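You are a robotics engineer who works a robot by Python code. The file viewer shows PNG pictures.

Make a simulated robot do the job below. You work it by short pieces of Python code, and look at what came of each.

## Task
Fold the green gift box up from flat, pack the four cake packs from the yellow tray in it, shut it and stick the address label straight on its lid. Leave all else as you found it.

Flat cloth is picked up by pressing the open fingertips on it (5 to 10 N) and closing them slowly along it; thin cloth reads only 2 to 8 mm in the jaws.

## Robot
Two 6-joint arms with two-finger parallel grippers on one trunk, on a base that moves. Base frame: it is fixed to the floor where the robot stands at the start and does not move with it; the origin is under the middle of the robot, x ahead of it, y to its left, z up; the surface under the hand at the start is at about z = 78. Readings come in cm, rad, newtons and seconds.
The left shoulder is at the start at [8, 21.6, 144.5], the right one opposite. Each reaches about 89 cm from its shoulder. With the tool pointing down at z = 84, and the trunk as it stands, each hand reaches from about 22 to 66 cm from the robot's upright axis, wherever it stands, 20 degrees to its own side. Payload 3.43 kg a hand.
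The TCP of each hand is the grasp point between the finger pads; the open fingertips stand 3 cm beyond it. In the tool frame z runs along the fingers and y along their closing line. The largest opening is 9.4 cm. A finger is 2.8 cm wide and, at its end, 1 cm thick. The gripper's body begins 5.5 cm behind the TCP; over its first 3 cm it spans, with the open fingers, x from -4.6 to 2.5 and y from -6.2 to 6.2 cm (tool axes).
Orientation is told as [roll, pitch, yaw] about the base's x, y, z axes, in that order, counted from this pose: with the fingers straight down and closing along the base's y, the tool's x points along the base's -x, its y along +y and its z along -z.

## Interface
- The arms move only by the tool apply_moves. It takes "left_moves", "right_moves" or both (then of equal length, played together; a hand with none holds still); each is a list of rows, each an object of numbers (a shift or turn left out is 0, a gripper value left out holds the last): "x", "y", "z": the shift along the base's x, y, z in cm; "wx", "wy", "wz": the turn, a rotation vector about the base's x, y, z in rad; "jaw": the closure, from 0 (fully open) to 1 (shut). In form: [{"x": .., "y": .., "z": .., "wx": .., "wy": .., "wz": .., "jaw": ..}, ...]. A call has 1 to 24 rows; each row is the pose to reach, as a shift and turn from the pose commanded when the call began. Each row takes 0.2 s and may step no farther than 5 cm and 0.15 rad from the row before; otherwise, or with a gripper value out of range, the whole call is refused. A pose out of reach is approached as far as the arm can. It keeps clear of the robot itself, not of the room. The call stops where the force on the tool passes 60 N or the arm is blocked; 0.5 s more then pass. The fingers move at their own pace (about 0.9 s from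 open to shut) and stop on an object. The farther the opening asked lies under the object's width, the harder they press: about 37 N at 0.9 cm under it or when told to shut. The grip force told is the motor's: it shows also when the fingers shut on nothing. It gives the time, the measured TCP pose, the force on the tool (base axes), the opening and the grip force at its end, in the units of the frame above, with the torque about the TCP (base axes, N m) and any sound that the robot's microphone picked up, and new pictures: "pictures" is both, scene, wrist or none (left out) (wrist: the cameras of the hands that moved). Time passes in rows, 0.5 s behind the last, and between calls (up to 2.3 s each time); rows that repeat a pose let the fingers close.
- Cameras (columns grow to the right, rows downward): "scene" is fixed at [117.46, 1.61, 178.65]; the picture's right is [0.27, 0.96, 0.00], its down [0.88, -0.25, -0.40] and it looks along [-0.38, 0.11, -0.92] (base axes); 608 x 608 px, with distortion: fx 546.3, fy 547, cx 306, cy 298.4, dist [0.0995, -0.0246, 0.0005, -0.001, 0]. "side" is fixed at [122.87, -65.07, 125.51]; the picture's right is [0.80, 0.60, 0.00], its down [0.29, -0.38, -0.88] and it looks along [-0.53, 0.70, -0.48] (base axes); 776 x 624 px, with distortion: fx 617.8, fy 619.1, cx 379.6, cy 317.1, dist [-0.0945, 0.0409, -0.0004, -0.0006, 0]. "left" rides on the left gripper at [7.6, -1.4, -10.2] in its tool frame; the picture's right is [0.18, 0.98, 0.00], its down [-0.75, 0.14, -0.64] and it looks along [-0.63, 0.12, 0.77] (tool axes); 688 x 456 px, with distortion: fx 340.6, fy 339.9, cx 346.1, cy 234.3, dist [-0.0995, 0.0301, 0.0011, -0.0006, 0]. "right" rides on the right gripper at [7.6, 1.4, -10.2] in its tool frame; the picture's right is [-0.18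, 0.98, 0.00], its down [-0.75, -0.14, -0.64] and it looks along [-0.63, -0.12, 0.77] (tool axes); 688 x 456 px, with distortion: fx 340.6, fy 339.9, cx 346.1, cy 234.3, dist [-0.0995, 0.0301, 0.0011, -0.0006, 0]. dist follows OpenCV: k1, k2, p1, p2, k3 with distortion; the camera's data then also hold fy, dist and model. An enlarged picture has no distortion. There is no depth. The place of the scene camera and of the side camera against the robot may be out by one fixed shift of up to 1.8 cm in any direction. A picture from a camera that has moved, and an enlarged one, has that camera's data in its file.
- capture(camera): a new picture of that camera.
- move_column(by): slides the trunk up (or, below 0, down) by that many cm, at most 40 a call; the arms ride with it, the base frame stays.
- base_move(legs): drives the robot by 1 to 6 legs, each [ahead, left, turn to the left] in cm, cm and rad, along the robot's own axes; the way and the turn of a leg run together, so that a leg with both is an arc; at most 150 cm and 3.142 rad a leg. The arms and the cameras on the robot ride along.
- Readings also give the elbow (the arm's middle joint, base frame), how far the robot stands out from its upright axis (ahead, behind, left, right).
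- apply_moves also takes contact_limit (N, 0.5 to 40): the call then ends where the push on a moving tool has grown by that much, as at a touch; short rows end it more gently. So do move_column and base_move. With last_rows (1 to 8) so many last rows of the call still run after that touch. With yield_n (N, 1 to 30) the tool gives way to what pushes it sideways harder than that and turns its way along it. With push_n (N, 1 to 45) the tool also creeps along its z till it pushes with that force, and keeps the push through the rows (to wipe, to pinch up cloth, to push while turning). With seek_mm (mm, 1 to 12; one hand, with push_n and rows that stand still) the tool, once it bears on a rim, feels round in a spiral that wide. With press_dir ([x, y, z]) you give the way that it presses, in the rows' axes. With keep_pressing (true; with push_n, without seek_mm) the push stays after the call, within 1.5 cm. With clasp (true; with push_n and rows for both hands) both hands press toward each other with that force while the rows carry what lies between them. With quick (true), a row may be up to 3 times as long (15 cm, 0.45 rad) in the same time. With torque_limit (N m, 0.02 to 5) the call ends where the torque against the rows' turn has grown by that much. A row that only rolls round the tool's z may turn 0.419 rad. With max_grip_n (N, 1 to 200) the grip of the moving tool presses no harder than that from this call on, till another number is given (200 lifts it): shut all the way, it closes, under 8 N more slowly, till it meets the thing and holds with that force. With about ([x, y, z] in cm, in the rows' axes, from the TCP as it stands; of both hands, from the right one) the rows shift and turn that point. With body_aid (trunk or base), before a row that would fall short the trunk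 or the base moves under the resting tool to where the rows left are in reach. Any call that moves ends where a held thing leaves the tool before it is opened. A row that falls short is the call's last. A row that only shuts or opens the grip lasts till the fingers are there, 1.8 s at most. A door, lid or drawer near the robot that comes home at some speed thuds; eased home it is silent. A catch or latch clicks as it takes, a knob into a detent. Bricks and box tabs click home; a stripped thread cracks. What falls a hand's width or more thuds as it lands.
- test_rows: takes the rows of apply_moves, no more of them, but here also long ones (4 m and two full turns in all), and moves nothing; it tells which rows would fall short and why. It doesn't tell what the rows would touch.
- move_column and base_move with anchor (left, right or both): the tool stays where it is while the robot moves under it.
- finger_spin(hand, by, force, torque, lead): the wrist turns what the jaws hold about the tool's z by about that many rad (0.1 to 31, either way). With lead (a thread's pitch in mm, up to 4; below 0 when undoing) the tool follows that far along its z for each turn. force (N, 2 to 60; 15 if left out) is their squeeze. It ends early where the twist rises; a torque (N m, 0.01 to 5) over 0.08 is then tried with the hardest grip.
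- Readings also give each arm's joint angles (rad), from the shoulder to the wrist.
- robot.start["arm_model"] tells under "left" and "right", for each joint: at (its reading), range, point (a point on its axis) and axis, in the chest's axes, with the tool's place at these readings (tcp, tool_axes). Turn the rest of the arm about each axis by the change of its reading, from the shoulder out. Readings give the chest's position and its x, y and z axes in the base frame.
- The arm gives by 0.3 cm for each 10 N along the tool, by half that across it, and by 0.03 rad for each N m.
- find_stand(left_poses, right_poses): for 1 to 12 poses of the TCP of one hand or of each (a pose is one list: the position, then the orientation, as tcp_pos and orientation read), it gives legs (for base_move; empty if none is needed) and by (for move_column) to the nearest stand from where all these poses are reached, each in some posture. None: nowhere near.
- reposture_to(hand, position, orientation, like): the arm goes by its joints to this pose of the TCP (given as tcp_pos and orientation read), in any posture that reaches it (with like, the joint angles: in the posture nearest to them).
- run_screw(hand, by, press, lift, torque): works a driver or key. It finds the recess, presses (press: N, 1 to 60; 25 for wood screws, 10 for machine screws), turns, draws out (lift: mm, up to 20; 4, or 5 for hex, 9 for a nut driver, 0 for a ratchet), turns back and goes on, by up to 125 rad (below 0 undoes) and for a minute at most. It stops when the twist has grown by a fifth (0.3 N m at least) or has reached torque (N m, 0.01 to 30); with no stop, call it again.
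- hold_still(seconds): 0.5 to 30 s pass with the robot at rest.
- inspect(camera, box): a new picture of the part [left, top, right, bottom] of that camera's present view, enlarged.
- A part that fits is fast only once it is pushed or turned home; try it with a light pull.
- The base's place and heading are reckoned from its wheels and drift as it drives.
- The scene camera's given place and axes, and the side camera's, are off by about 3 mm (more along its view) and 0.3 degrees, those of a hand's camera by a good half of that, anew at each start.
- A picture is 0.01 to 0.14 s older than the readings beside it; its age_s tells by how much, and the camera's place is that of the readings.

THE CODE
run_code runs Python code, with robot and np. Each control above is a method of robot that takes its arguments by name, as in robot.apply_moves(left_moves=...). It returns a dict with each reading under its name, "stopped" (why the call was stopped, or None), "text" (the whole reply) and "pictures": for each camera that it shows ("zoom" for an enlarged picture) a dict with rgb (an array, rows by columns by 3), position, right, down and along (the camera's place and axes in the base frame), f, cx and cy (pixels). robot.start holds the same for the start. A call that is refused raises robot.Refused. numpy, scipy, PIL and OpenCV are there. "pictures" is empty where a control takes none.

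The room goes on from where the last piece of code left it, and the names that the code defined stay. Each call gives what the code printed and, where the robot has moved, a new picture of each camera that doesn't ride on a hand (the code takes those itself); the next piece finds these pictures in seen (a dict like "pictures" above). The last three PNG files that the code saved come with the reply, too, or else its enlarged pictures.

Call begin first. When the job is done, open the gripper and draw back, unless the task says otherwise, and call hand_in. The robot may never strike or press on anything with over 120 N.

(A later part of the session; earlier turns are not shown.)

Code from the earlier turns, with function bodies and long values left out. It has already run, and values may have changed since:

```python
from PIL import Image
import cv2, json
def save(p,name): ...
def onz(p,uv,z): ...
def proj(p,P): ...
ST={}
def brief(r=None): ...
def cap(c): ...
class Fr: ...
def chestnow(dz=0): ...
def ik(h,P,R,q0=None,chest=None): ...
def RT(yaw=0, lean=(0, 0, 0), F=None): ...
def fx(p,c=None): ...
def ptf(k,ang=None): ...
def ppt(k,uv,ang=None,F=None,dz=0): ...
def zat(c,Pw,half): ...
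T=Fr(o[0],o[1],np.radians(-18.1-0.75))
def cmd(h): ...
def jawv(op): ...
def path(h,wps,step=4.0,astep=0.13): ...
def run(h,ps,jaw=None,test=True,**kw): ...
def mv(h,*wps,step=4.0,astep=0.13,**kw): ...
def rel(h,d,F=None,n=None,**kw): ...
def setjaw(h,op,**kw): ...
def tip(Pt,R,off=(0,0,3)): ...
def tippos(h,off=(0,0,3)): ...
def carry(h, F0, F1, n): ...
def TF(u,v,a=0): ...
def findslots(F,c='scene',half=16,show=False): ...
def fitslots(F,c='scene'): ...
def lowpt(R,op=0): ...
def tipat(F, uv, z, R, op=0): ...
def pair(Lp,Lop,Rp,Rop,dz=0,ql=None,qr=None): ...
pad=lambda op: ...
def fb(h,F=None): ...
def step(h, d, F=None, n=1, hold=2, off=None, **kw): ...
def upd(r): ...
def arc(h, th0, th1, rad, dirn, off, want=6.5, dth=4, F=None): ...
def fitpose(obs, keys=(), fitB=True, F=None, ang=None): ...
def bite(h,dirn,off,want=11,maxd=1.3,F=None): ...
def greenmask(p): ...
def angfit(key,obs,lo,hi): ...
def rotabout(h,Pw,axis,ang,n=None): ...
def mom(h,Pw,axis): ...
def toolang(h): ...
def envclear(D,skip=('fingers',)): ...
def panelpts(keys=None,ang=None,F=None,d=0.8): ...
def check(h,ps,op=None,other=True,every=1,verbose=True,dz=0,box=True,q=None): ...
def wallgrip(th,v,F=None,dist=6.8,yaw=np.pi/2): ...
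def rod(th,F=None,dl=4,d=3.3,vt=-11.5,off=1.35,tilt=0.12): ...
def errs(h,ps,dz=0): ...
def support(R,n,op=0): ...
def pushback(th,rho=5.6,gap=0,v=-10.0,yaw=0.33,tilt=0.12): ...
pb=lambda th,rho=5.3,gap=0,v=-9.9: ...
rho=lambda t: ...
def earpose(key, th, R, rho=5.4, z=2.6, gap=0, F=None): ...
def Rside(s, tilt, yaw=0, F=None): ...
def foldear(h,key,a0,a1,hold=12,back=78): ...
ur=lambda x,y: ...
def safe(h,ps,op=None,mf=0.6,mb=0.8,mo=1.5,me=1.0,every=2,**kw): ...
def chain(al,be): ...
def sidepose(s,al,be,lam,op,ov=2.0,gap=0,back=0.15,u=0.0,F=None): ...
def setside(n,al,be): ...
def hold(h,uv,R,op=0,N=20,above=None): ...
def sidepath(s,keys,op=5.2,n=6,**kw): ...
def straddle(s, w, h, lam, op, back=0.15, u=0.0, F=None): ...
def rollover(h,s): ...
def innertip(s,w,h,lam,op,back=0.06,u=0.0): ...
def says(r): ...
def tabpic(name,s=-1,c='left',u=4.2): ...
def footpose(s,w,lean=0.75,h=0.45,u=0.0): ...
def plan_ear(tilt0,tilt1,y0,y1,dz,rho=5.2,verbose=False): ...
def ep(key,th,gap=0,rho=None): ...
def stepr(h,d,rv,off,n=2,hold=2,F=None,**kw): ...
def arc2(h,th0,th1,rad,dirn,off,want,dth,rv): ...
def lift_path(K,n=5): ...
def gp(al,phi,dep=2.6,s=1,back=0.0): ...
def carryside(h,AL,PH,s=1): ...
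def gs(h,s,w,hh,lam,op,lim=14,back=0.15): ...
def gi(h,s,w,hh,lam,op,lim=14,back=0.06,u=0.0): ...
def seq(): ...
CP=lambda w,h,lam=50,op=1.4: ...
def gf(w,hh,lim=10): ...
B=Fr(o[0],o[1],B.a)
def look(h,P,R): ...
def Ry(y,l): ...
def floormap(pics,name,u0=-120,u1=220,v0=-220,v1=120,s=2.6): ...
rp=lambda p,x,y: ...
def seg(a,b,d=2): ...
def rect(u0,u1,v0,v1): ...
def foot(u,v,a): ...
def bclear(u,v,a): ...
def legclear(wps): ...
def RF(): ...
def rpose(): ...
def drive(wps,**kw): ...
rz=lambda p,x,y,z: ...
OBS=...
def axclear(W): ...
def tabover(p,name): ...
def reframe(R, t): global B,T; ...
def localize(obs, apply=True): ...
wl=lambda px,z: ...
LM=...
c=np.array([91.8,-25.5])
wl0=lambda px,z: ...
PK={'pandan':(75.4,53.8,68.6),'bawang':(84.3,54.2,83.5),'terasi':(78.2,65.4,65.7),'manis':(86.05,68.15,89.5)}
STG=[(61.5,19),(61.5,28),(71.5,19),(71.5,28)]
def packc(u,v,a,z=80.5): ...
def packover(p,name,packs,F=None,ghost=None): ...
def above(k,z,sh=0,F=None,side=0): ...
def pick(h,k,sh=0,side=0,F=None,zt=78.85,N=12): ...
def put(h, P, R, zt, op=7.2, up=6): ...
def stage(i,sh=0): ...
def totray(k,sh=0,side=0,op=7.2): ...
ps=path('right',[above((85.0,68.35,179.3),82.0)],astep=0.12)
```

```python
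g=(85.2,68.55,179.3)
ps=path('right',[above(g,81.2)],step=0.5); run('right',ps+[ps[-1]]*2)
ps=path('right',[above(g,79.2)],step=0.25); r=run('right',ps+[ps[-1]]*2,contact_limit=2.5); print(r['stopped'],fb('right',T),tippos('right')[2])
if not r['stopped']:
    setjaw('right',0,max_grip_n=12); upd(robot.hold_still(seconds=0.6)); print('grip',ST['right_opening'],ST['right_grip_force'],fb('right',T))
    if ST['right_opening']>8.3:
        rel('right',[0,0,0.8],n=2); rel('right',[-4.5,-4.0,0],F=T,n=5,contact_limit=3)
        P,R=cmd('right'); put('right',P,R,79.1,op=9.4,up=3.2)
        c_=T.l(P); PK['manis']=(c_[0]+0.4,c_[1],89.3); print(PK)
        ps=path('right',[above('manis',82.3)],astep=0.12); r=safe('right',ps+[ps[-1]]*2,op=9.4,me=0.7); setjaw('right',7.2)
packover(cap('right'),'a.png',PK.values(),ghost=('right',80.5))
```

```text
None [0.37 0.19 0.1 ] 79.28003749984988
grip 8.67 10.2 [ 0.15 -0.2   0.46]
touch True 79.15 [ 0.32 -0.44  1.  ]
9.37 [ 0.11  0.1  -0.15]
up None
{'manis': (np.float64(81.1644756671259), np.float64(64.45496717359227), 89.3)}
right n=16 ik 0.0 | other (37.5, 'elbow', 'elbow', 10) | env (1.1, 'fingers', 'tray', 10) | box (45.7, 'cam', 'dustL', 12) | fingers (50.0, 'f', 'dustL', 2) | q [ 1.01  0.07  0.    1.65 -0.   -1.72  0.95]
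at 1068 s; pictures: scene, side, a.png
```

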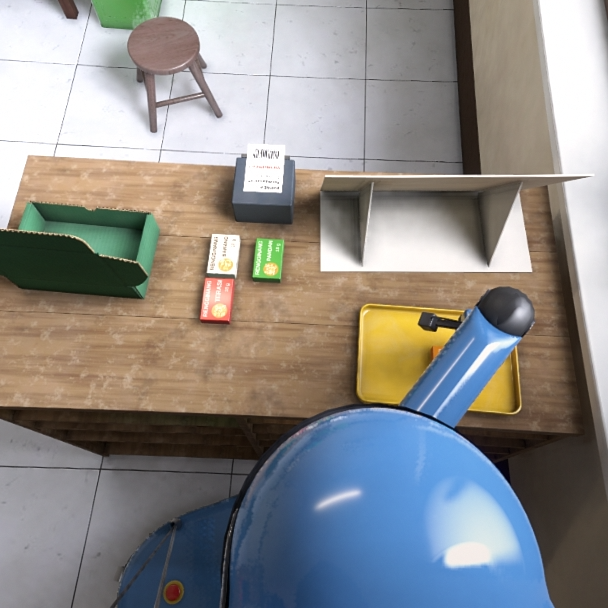

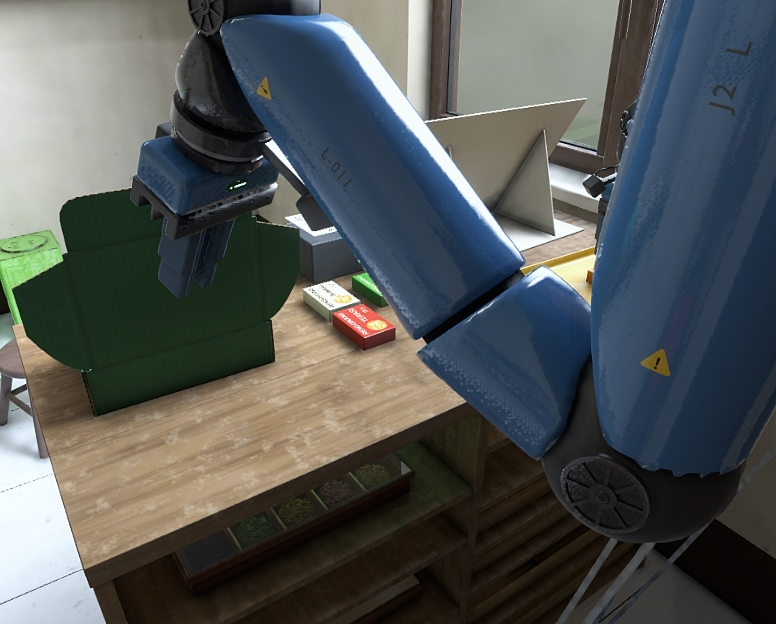

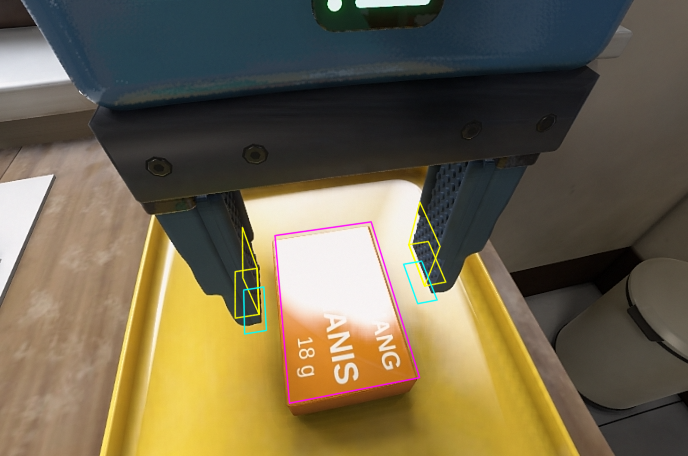

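```python
if pick('right','manis',0,0,zt=78.95):
    if stage(3,0):
        ps=path('right',[(T.w([76,28,92]),Ry(np.pi,0.15))]); safe('right',ps+[ps[-1]]*2)
        packover(cap('right'),'a.png',[(u,v,0,80.25) for u,v in STG])
        F=RF(); Rt=RT(0,(0,-0.48,0),F)
        ps=path('right',[(F.w([45.2,-20.3,ST['chest position'][2]-35.7]),Rt)]); safe('right',ps)
        r=upd(robot.move_column(by=149.6-ST['chest position'][2])); brief(r); print(rpose())
```

```text
down None [ 0.01 -0.39  0.06] 78.93
grip 5.47 10.0 [ 0.08 -0.01 -0.06]
up None [ 0.07 -0.7   0.3 ] 5.47
right n=20 ik 0.0 | other (31.6, 'cam', 'body', 14) | env (2.9, 'fingers', 'tray', 0) | box (13.4, 'body', 'dustL', 16) | fingers (14.6, 'f', 'dustL', 16) | q [ 0.05  0.2   0.    1.54 -0.   -1.74  0.33]
touch True 78.54 [-1.26  0.51  0.4 ]
6.98 [0.08 0.17 0.02]
up None
right n=4 ik 0.0 | other (29.8, 'cam', 'body', 2) | env (9.8, 'body', 'board6', 0) | box (13.8, 'body', 'dustL', 0) | fingers (14.2, 'f', 'dustL', 0) | q [-0.02  0.03  0.    1.91 -0.06 -1.8   0.38]
right n=4 ik 0.0 | other (29.6, 'body', 'body', 2) | env (13.0, 'fingers', 'board5', 0) | box (14.7, 'body', 'dustL', 0) | fingers (14.2, 'f', 'dustL', 2) | q [-0.04 -0.04  0.    2.36 -0.02 -1.84  0.03]
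t=1091.5 stop=None
 left: p=[80.99, -34.78, 114.14] o=[0.0, -0.479, -3.015] F=[0.5, 0.1, -0.5] M=[-0.01, 0.02, 0.05] open=1.4 g=0.0
 right: p=[75.69, 5.23, 113.81] o=[-0.001, -0.479, -3.014] F=[-0.3, -0.3, -0.3] M=[0.02, 0.02, -0.03] open=6.98 g=0.2
 # stops so far: 3, the hardest at 72 N
[127.13  24.54  -2.77]
at 1091 s; pictures: scene, side, a.png
```

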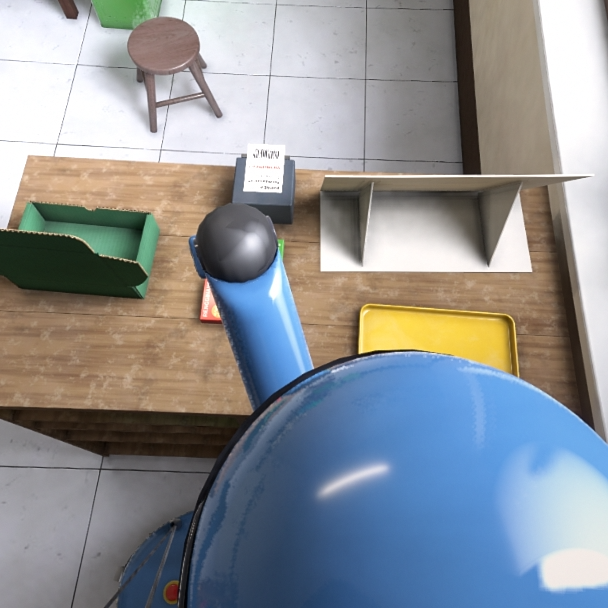

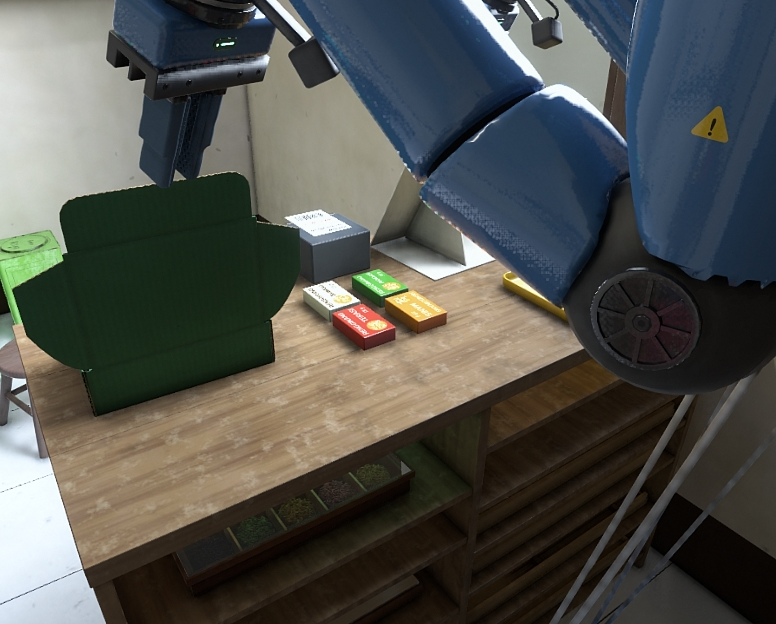

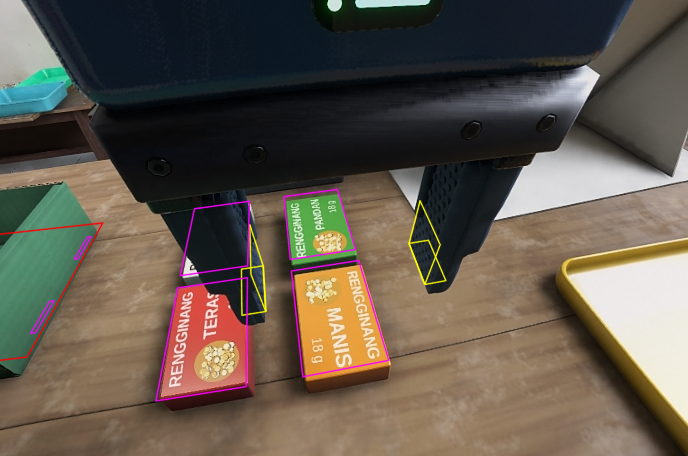

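```python
OBS['wall']=np.r_[seg((169,-85),(169,92)),rect(165,170,-46,-36)]
def gapline(a,ths=(0,-15,-30,-40,-50,-58,-65,-75,-85,-95)):
  out=[]
  for th in np.radians(ths):
    best=None
    for rr in np.arange(32,48,0.5):
        q=c+rr*np.array([np.cos(th),np.sin(th)]); h_=bclear(q[0],q[1],a); ax=min(np.linalg.norm(o-q,axis=1).min() for o in OBS.values())
        sc_=min(h_[0],ax-28)
        if best is None or sc_>best[0]+0.01: best=(round(float(sc_),1),q.round(1).tolist())
    out.append(best)
  return out
c=np.array([91.8,-25.5])
for a in (3.4,3.51,3.62,3.72,3.85): print(a,gapline(a))
```

```text
3.4 [(8.1, [128.3, -25.5]), (7.1, [126.1, -34.7]), (6.8, [125.6, -45.0]), (6.4, [122.1, -50.9]), (4.9, [116.2, -54.6]), (4.9, [111.7, -57.3]), (6.1, [107.4, -59.0]), (8.4, [101.4, -61.2]), (11.5, [95.2, -64.8]), (16.3, [87.9, -69.8])]
3.51 [(8.3, [128.8, -25.5]), (7.0, [127.5, -35.1]), (6.7, [126.0, -45.2]), (5.2, [121.3, -50.2]), (5.2, [116.2, -54.6]), (5.6, [111.1, -56.5]), (7.0, [107.0, -58.1]), (8.8, [101.4, -61.2]), (11.5, [95.2, -64.8]), (16.3, [87.9, -69.8])]
3.62 [(7.9, [129.8, -25.5]), (7.1, [129.0, -35.5]), (6.6, [126.4, -45.5]), (4.6, [120.5, -49.6]), (5.5, [115.6, -53.8]), (6.4, [110.9, -56.0]), (7.5, [106.8, -57.7]), (8.8, [101.4, -61.2]), (11.5, [95.2, -64.8]), (16.3, [87.9, -69.8])]
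3.72 [(7.8, [130.8, -25.5]), (7.0, [130.0, -35.7]), (6.3, [126.0, -45.2]), (4.5, [120.1, -49.3]), (5.3, [114.6, -52.7]), (7.0, [110.3, -55.2]), (7.5, [106.8, -57.7]), (8.8, [101.4, -61.2]), (11.5, [95.2, -64.8]), (16.3, [87.9, -69.8])]
3.85 [(7.3, [131.3, -25.5]), (6.6, [130.4, -35.9]), (6.8, [126.0, -45.2]), (5.0, [119.0, -48.3]), (5.5, [113.3, -51.2]), (6.0, [109.8, -54.3]), (7.4, [106.8, -57.7]), (8.8, [101.4, -61.2]), (11.5, [95.2, -64.8]), (16.3, [87.9, -69.8])]
at 1091 s; pictures: none, as the robot has not moved
```

```python
r=drive([(129,0,rpose()[2]),(129,-25,rpose()[2])])
pa2=cap('right'); tabover(pa2,'b.png'); pa=cap('left'); tabover(pa,'a.png')
def wheelpic(name):
    pz=fx(cap('scene')); im=np.asarray(pz['rgb']).astype(np.uint8).copy(); ro=rpose()
    for k in (np.pi/3,np.pi,-np.pi/3):
        t=np.linspace(0,2*np.pi,60); Q=np.c_[ro[0]+20.5*np.cos(k+ro[2])+12.8*np.cos(t),ro[1]+20.5*np.sin(k+ro[2])+12.8*np.sin(t),np.full(60,8.)]
        for x,y in proj(pz,T.w(Q)): cv2.circle(im,(int(x),int(y)),1,(255,0,0),-1)
    Image.fromarray(im).save(name)
wheelpic('c.png')
```

```text
legs [[7.24, 23.52, 0.0], [9.15, 23.27, 0.0]] -> [129.66 -25.03  -2.75] []
at 1095 s; pictures: scene, side, b.png, a.png, c.png
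```

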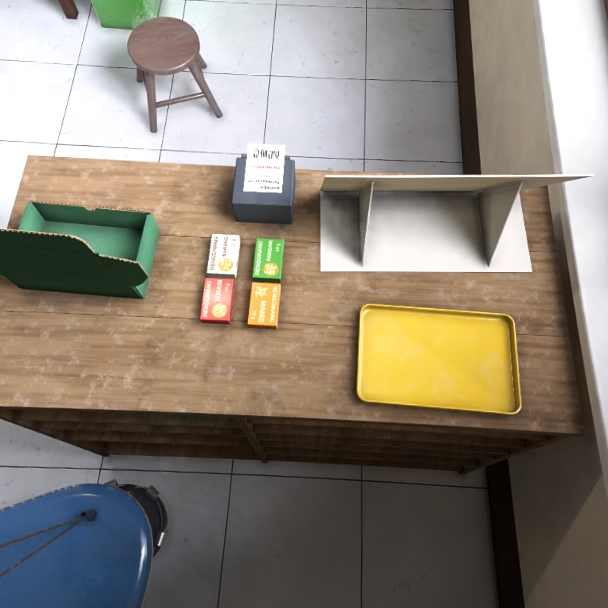

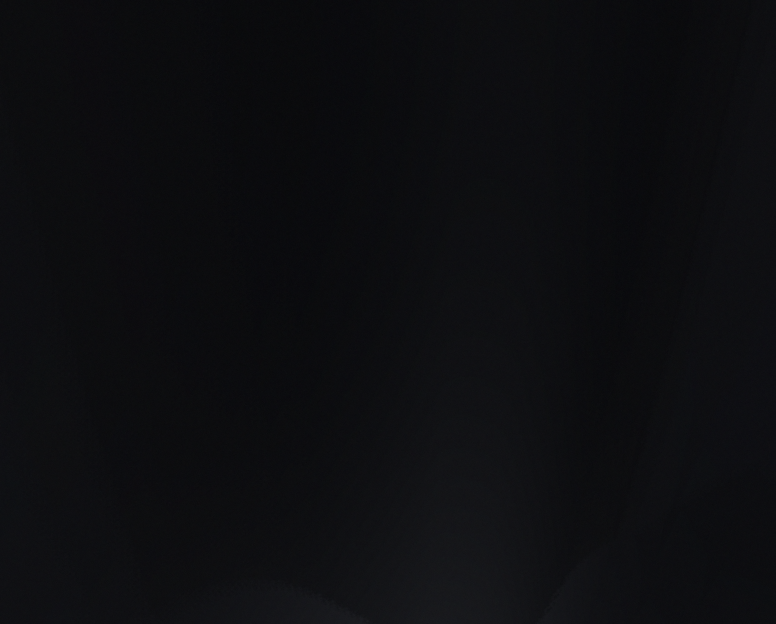

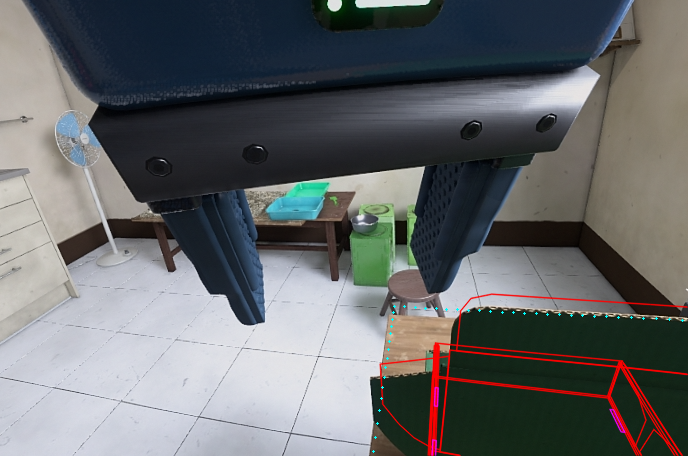

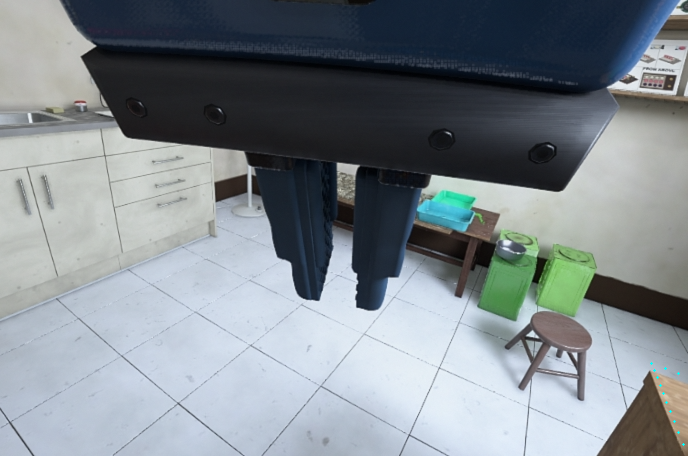

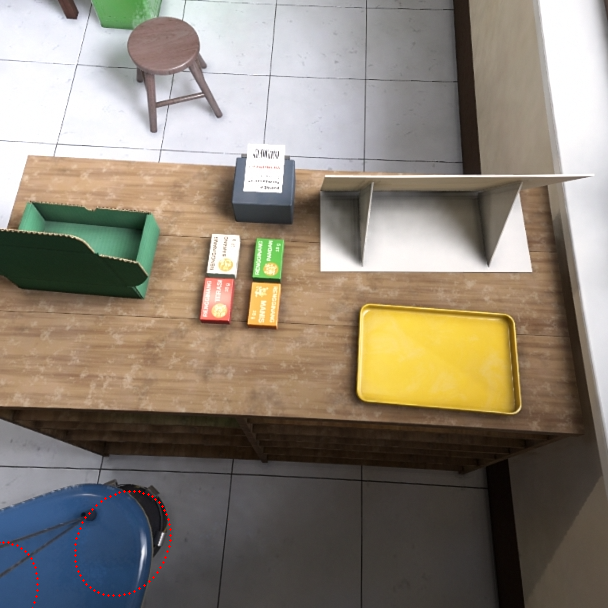

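```python
localize([(pa2,LM['tNR'],(390,315)),(pa2,T.l(ppt('dustR',(26.5,-16.25))[0]),(370,377)),(pa2,LM['s3'],(382,314)),(pa,LM['tNR'],(651,371)),(pa,LM['s1'],(522,388)),(pa,LM['s2'],(581,399)),(pa,LM['s3'],(506,347))])
wheelpic('c.png')
for w in [(127.5,-35.1),(126.0,-45.0),(121.3,-50.2),(116.2,-54.6),(111.1,-56.5),(107,-58.1),(101.4,-61.2),(88,-70),(30,-85)]:
    r=drive([(w[0],w[1],rpose()[2])])
    if r['stopped']: break
```

```text
drift [ 1.85 -0.21] 0.74 deg; px res [ 0.7  1.7 -0.6 -3.  -1.1  2.4  0.8  0.9  0.2  1.7 -0.6  1.3 -1.9  1.3]
robot in T [127.81 -25.25  -2.77]
legs [[3.91, 9.04, 0.0]] -> [127.48 -34.73  -2.77] []
legs [[5.12, 9.02, 0.0]] -> [125.83 -45.53  -2.77] []
legs [[5.92, 2.68, 0.0]] -> [121.39 -50.12  -2.77] []
legs [[6.47, 2.27, 0.0]] -> [115.99 -54.81  -2.77] []
legs [[5.17, -0.22, 0.0]] -> [110.95 -56.31  -2.77] []
legs [[4.33, 0.22, 0.0]] -> [107.1  -57.98  -2.76] []
legs [[6.49, 0.89, 0.0]] -> [101.62 -61.41  -2.76] []
legs [[15.83, 2.93, 0.0]] -> [ 88.29 -69.9   -2.77] []
legs [[59.77, -7.29, 0.0]] -> [ 29.73 -85.98  -2.75] []
at 1115 s; pictures: scene, side, c.png
```

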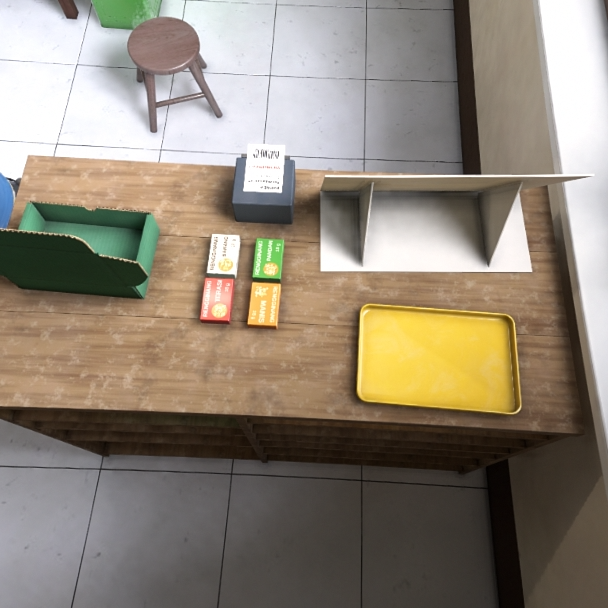

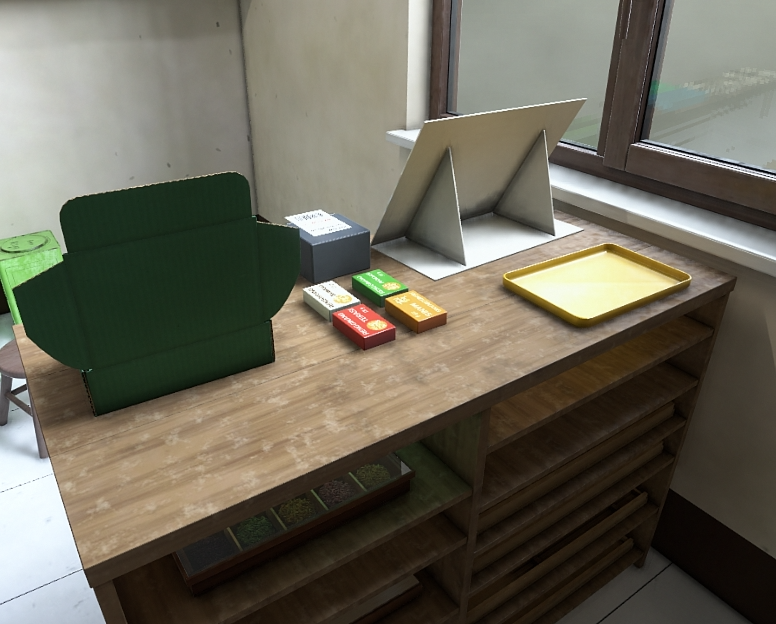

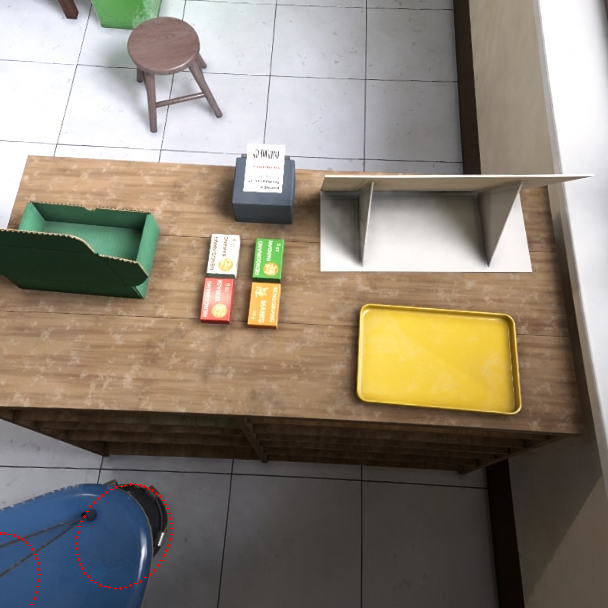

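```python
r=drive([(rpose()[0],rpose()[1],0.05)])
r=drive([(10,-66,rpose()[2])])
pa2=cap('right'); tabover(pa2,'b.png'); pa=cap('left'); tabover(pa,'a.png'); wheelpic('c.png')
```

```text
legs [[0.0, 0.0, 2.8]] -> [ 29.7  -86.17   0.1 ] []
legs [[-17.67, 21.96, 0.0]] -> [ 10.01 -64.87   0.09] []
at 1124 s; pictures: scene, side, b.png, a.png, c.png
```

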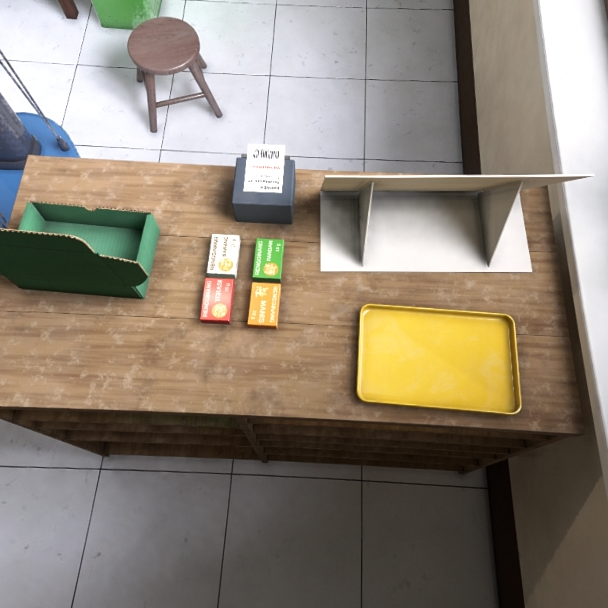

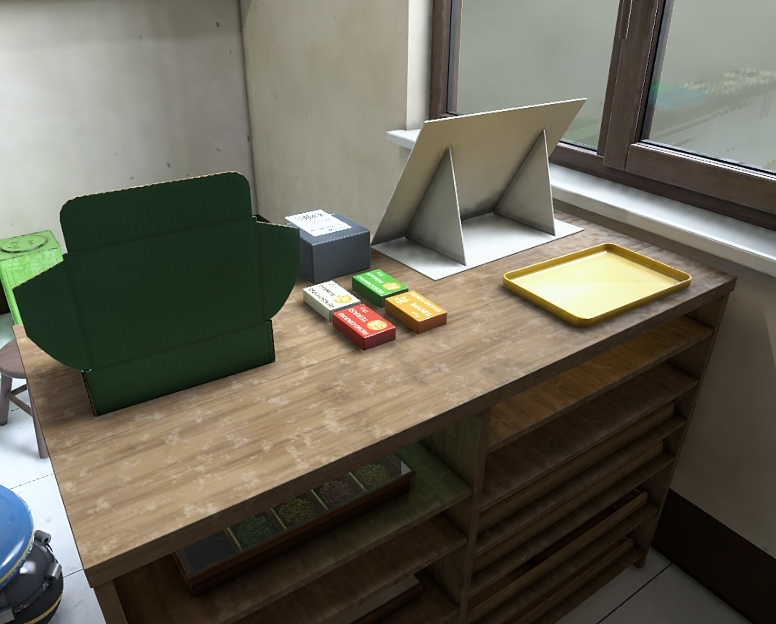

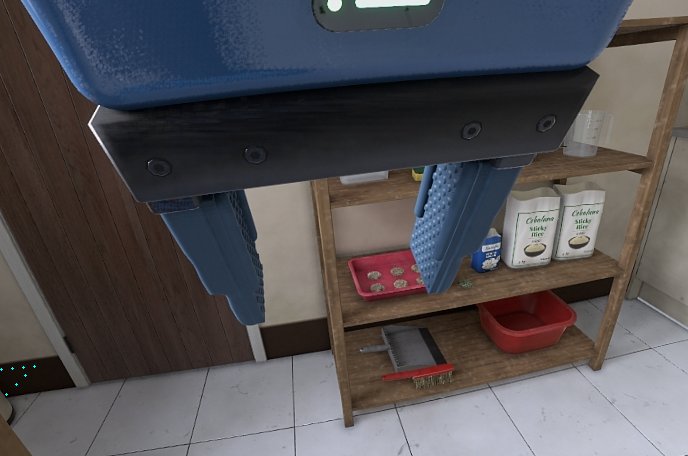

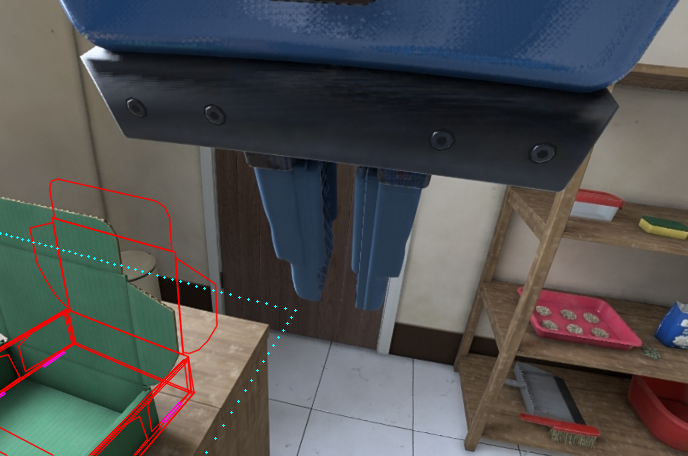

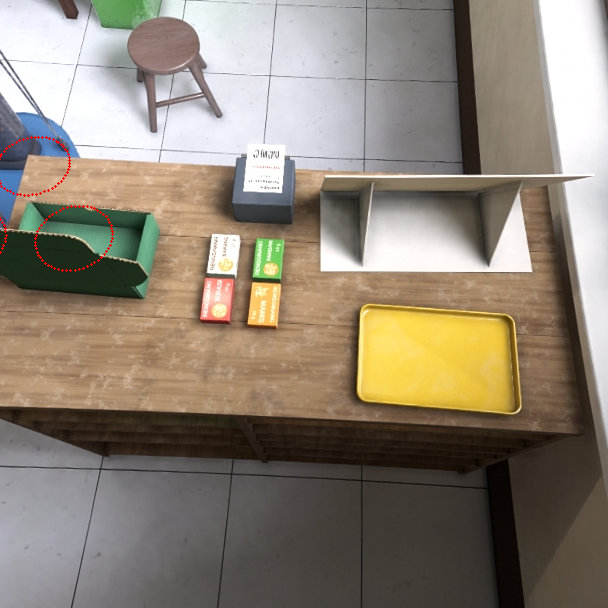

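```python
LM.update(shN=np.array([130.3,-86.5,0]),shF=np.array([129.8,-192,0]),dR=np.array([171.5,-51.5,0]),dL=np.array([172.6,34.2,0]))
localize([(pa,LM['tFR'],(268,324)),(pa,T.l(ppt('dustR',(26.5,-16.25))[0]),(178,311)),(pa,LM['shN'],(469,449)),(pa,LM['dR'],(383,352)),(pa2,LM['shN'],(349,426)),(pa2,LM['shF'],(596,370)),(pa2,LM['dR'],(260,361)),(pa2,LM['dL'],(83,386))])
r=drive([(rpose()[0],rpose()[1],0.0)]); r=drive([(5.3,-52,rpose()[2])])
pa=cap('left'); tabover(pa,'a.png'); wheelpic('c.png')
```

```text
drift [-2.89 -3.04] 4.51 deg; px res [-1.3 -1.   1.7  1.2 -1.1 -1.1  0.  -2.3 -1.   1.5  1.3  1.8 -2.   0.4  0.7  0.6]
robot in T [ 12.39 -61.42   0.01]
legs [[0.0, 0.0, -0.01]] -> [ 12.38 -61.41   0.  ] []
legs [[-7.07, 9.42, 0.0]] -> [  5.47 -51.9    0.01] []
at 1127 s; pictures: scene, side, a.png, c.png
```

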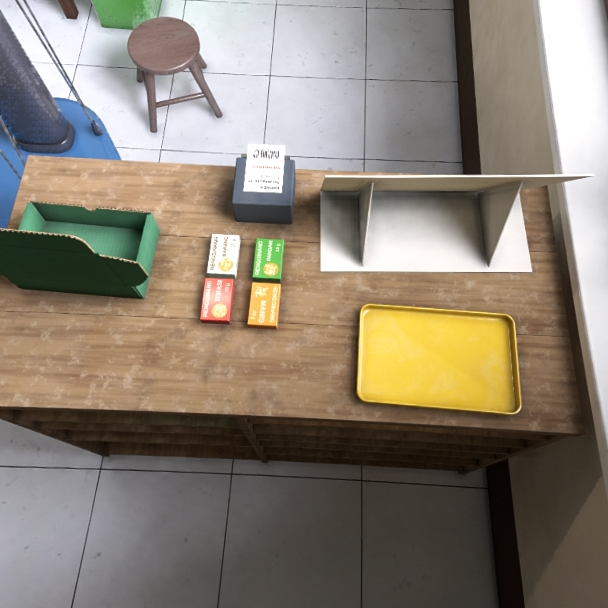

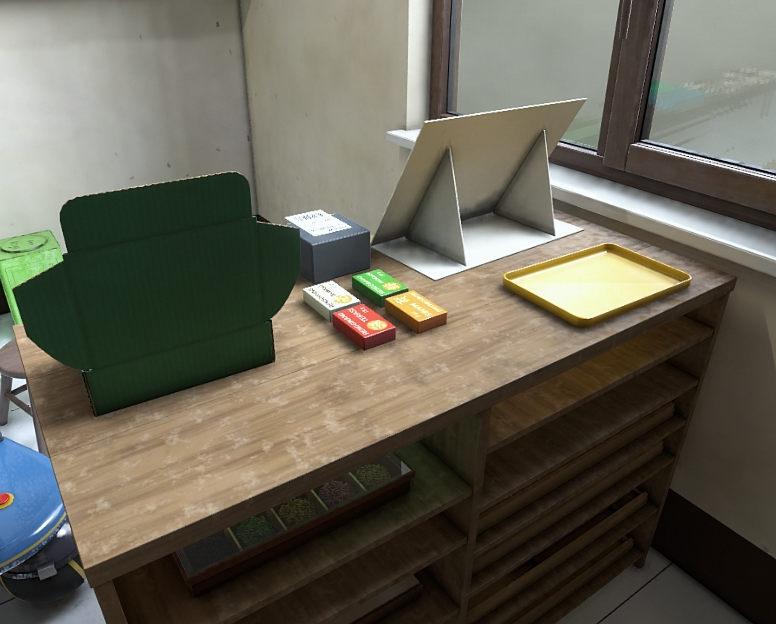

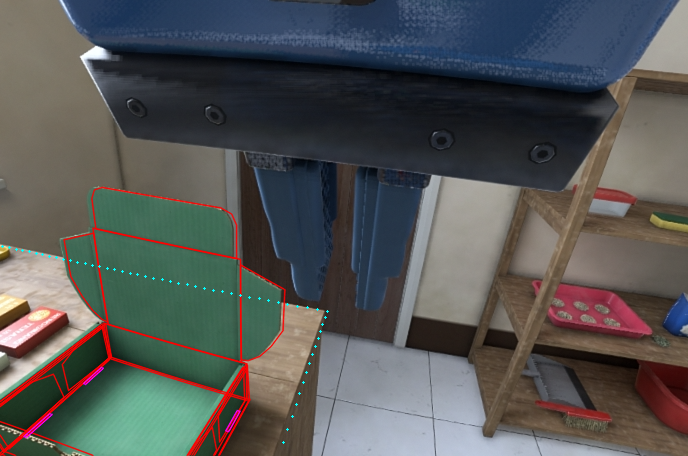

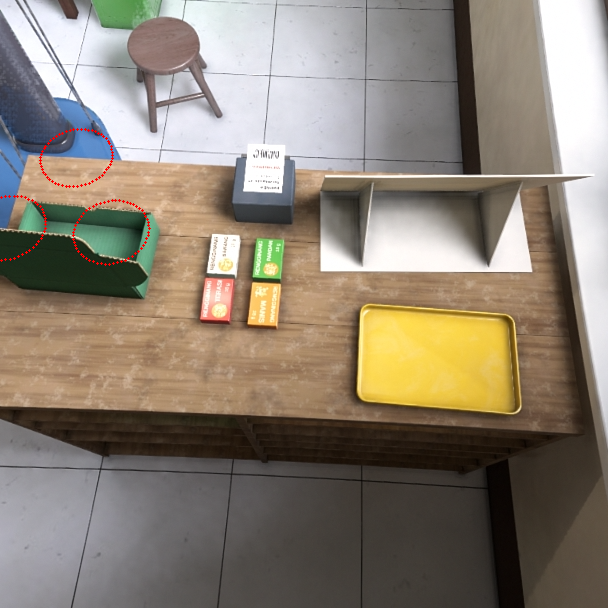

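```python
for w in [(5.2,-36),(5.2,-20),(5.3,0)]:
    r=drive([(w[0],w[1],rpose()[2])])
    if r['stopped']: break
if not r['stopped']:
    r=upd(robot.move_column(by=-14)); brief(r)
    pa=cap('left'); tabover(pa,'a.png'); pa2=cap('right'); tabover(pa2,'b.png')
    pP=zat('scene',T.w([66.5,23.5,80]),12); save(pP,'c.png'); TP=Fr(T.o[0],T.o[1],T.a)
```

```text
legs [[-0.2, 15.9, 0.0]] -> [  4.78 -36.61   0.01] []
legs [[0.58, 16.6, 0.0]] -> [  5.34 -19.66   0.01] []
legs [[0.17, 19.66, 0.0]] -> [5.29 0.16 0.01] []
t=1135.1 stop=None
 left: p=[39.91, 6.01, 100.27] o=[-0.002, -0.479, -0.151] F=[0.7, -0.4, -0.1] M=[-0.02, 0.01, -0.02] open=1.4 g=0.0
 right: p=[34.16, -34.01, 99.83] o=[-0.002, -0.48, -0.148] F=[0.7, -0.9, 0.2] M=[0.01, -0.03, 0.02] open=6.98 g=0.0
 # stops so far: 3, the hardest at 72 N
at 1135 s; pictures: scene, side, a.png, b.png, c.png
```

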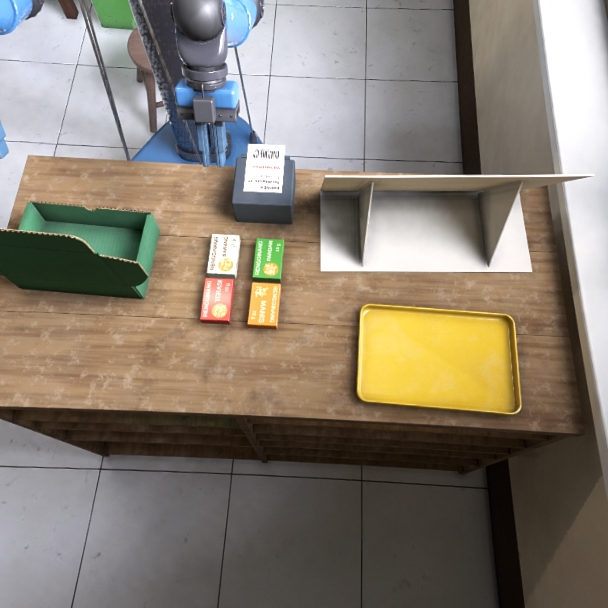

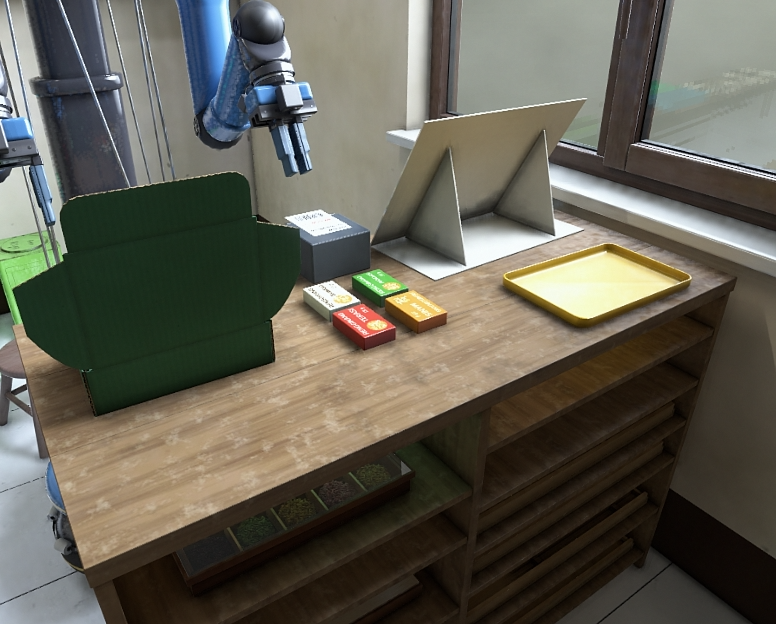

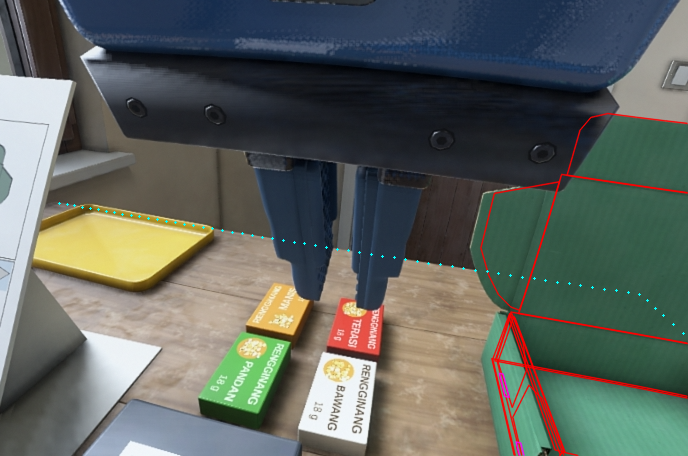

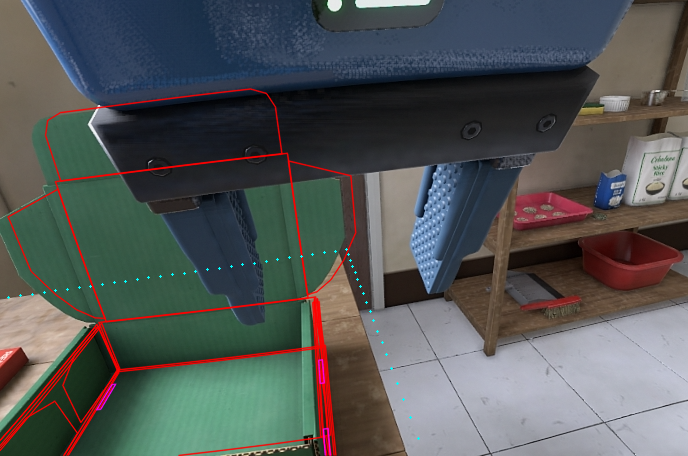

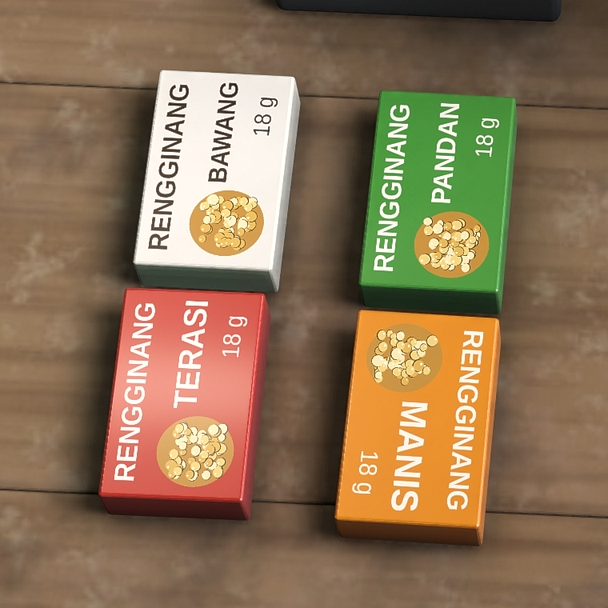

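```python
cP={'bawang':[(160,71),(295,77),(274,270),(134,263)],'pandan':[(380,91),(516,97),(500,292),(359,285)],'terasi':[(126,288),(267,294),(245,501),(99,494)],'manis':[(359,310),(499,317),(484,527),(335,519)]}
PC={k:np.array([TP.l(onz(pP,px,80.25))[0] for px in v]) for k,v in cP.items()}; PK={}
for k,X in PC.items():
    L=(X[3]-X[0]+X[2]-X[1])/2; PK[k]=(X.mean(0)[0],X.mean(0)[1],np.degrees(np.arctan2(L[1],L[0]))); print(k,np.round(PK[k],2),np.linalg.norm(L).round(2))
localize([(pa,PC['bawang'][0],(367,444)),(pa,PC['bawang'][1],(299,431)),(pa,PC['bawang'][2],(322,352)),(pa,PC['bawang'][3],(378,362)),(pa,PC['pandan'][0],(259,413)),(pa,PC['pandan'][1],(199,397)),(pa,PC['pandan'][2],(238,333)),(pa,PC['pandan'][3],(291,342)),(pa,LM['plate'],(162,347)),(pa2,LM['tFR'],(342,256)),(pa2,T.l(B.w([7.4,11.0,78.3])),(107,372)),(pa2,T.l(ppt('dustR',(26.5,-16.25))[0]),(340,178))])
tabover(pa2,'b.png')
setjaw('left',7.0,max_grip_n=12)
ps=path('left',[(T.w([58,20,93]),Ry(0,0.15)),above('bawang',84),above('bawang',82.2)],step=3); r=safe('left',ps+[ps[-1]]*2,op=7.0)
packover(cap('left'),'a.png',[v+(80.25,) for v in PK.values()],ghost=('left',80.25))
```

```text
bawang [60.69 19.43 -0.52] 8.71
pandan [61.28 28.41 -1.03] 8.75
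terasi [70.47 19.18 -0.31] 8.7
manis [71.12 28.32 -0.94] 8.76
drift [-0.34  1.02] 0.03 deg; px res [ 0.2 -0.2  0.9  2.5 -0.5  0.3  1.2 -0.6  0.4 -0.3  1.6 -0.3 -4.   2.  -0.7  0.2  0.3 -2.9  1.4  4.7 -4.6 -3.5 -0.8  0.1]
robot in T [ 5.83 -0.81  0.01]
left n=10 ik 0.0 | other (29.9, 'body', 'body', 0) | env (5.7, 'fingers', 'printer', 2) | box (9.3, 'body', 'dustL', 8) | fingers (9.4, 'f', 'outL', 8) | q [-0.04  0.33  0.    1.47  0.   -1.79  0.02]
at 1139 s; pictures: scene, side, b.png, a.png
```

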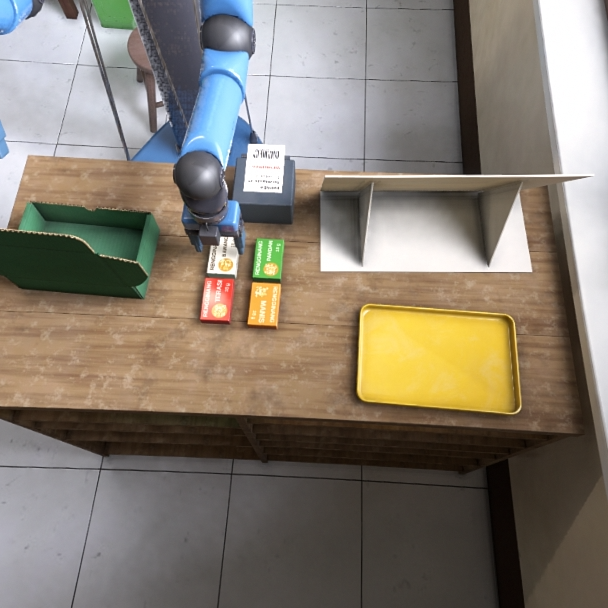

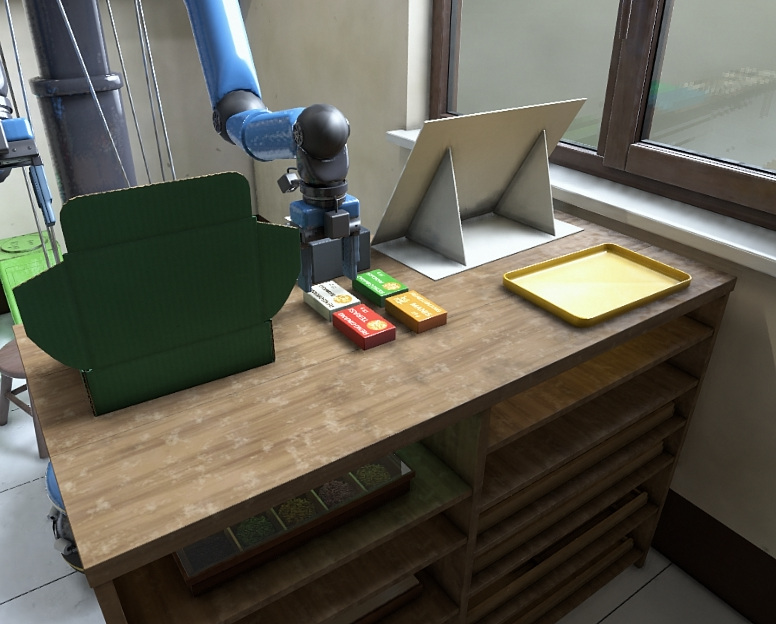

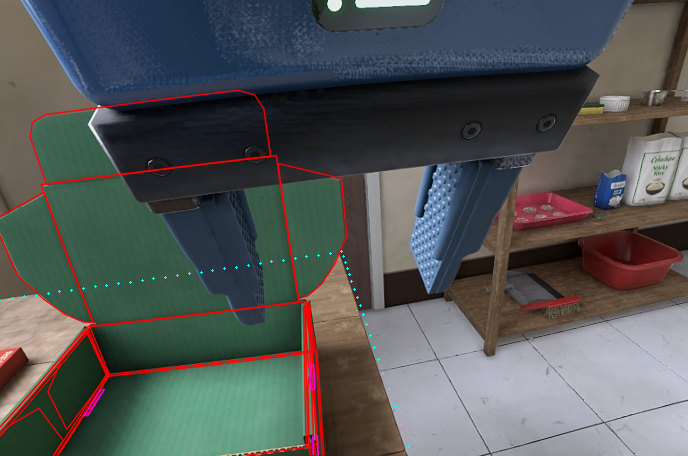

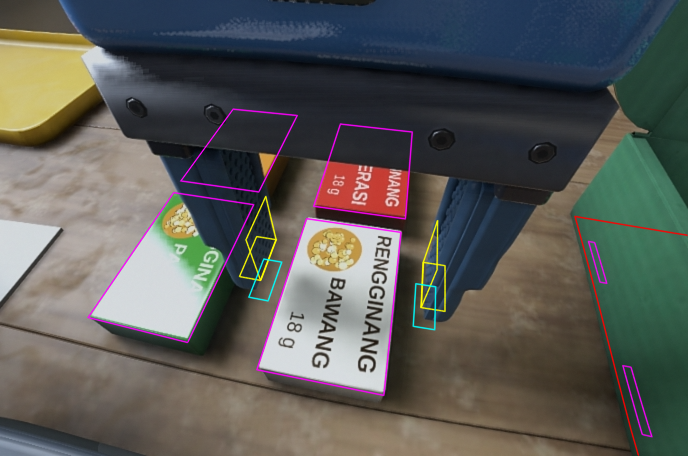

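```python
ps=path('right',[(T.w([46,-42,98]),Ry(-0.3,0.4))]); r=safe('right',ps)
PL={'bawang':(2.0,-4.65,90),'pandan':(2.0,4.65,90),'terasi':(-2.15,-4.65,90),'manis':(-2.15,4.65,-90)}
for dz in (0,-3,-5,-7):
    out=[]
    for k in PL:
        e=[ik('left',*above(k,z),None,chestnow(dz))[1] for z in (78.7,86.3)]+[ik('left',*above(PL[k],z,F=B),None,chestnow(dz))[1] for z in (78.9,86.3)]; out.append((k,np.round(e,1).tolist()))
    print(dz,out)
for k in PL: check('left',[above(PL[k],z,F=B) for z in (86.3,82,78.9)],op=6.2,dz=-5)
```

```text
right n=6 ik 0.0 | other (33.7, 'fore', 'elbow', 0) | env (24.3, 'elbow', 'table', 5) | box (19.9, 'body', 'front', 0) | fingers (11.9, 'f', 'front', 0) | q [ 0.63 -0.02  0.    2.29  0.13 -1.89 -0.26]
0 [('bawang', [0.0, 0.0, 0.0, 0.0]), ('pandan', [0.0, 0.0, 0.0, 0.0]), ('terasi', [0.0, 0.0, 0.0, 0.0]), ('manis', [0.0, 0.0, 0.0, 0.0])]
-3 [('bawang', [0.0, 0.0, 0.0, 0.0]), ('pandan', [0.0, 0.0, 0.0, 0.0]), ('terasi', [0.0, 0.0, 0.0, 0.0]), ('manis', [0.0, 0.0, 0.0, 0.0])]
-5 [('bawang', [0.0, 1.0, 0.0, 0.0]), ('pandan', [0.0, 0.6, 0.0, 0.0]), ('terasi', [0.0, 0.0, 0.0, 0.0]), ('manis', [0.0, 0.0, 0.0, 0.0])]
-7 [('bawang', [0.0, 2.2, 0.0, 0.0]), ('pandan', [0.0, 1.8, 0.0, 0.0]), ('terasi', [0.0, 0.0, 0.0, 0.0]), ('manis', [0.0, 0.0, 0.0, 0.6])]
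left n=3 ik 0.0 | other (21.5, 'cam', 'fingers', 0) | env (9.4, 'body', 'table', 2) | box (1.0, 'body', 'lid', 2) | fingers (0.8, 'f', 'base', 2) | q [-0.58  0.76  0.    0.78  0.   -1.55  2.1 ]
left n=3 ik 0.0 | other (29.0, 'elbow', 'elbow', 1) | env (9.4, 'body', 'table', 2) | box (1.0, 'body', 'lid', 2) | fingers (0.8, 'f', 'base', 2) | q [-0.44  0.59  0.    1.09  0.   -1.68  1.95]
left n=3 ik 0.0 | other (19.2, 'cam', 'body', 0) | env (9.4, 'body', 'table', 2) | box (2.6, 'body', 'front', 2) | fingers (0.8, 'f', 'base', 2) | q [-0.62  0.61  0.    1.06  0.   -1.67  2.13]
left n=3 ik 0.0 | other (28.2, 'elbow', 'elbow', 0) | env (9.3, 'elbow', 'printer', 2) | box (2.6, 'body', 'front', 2) | fingers (0.8, 'f', 'base', 2) | q [-0.47  0.47  0.    1.3   0.   -1.77 -1.16]
at 1141 s; pictures: scene, side
```

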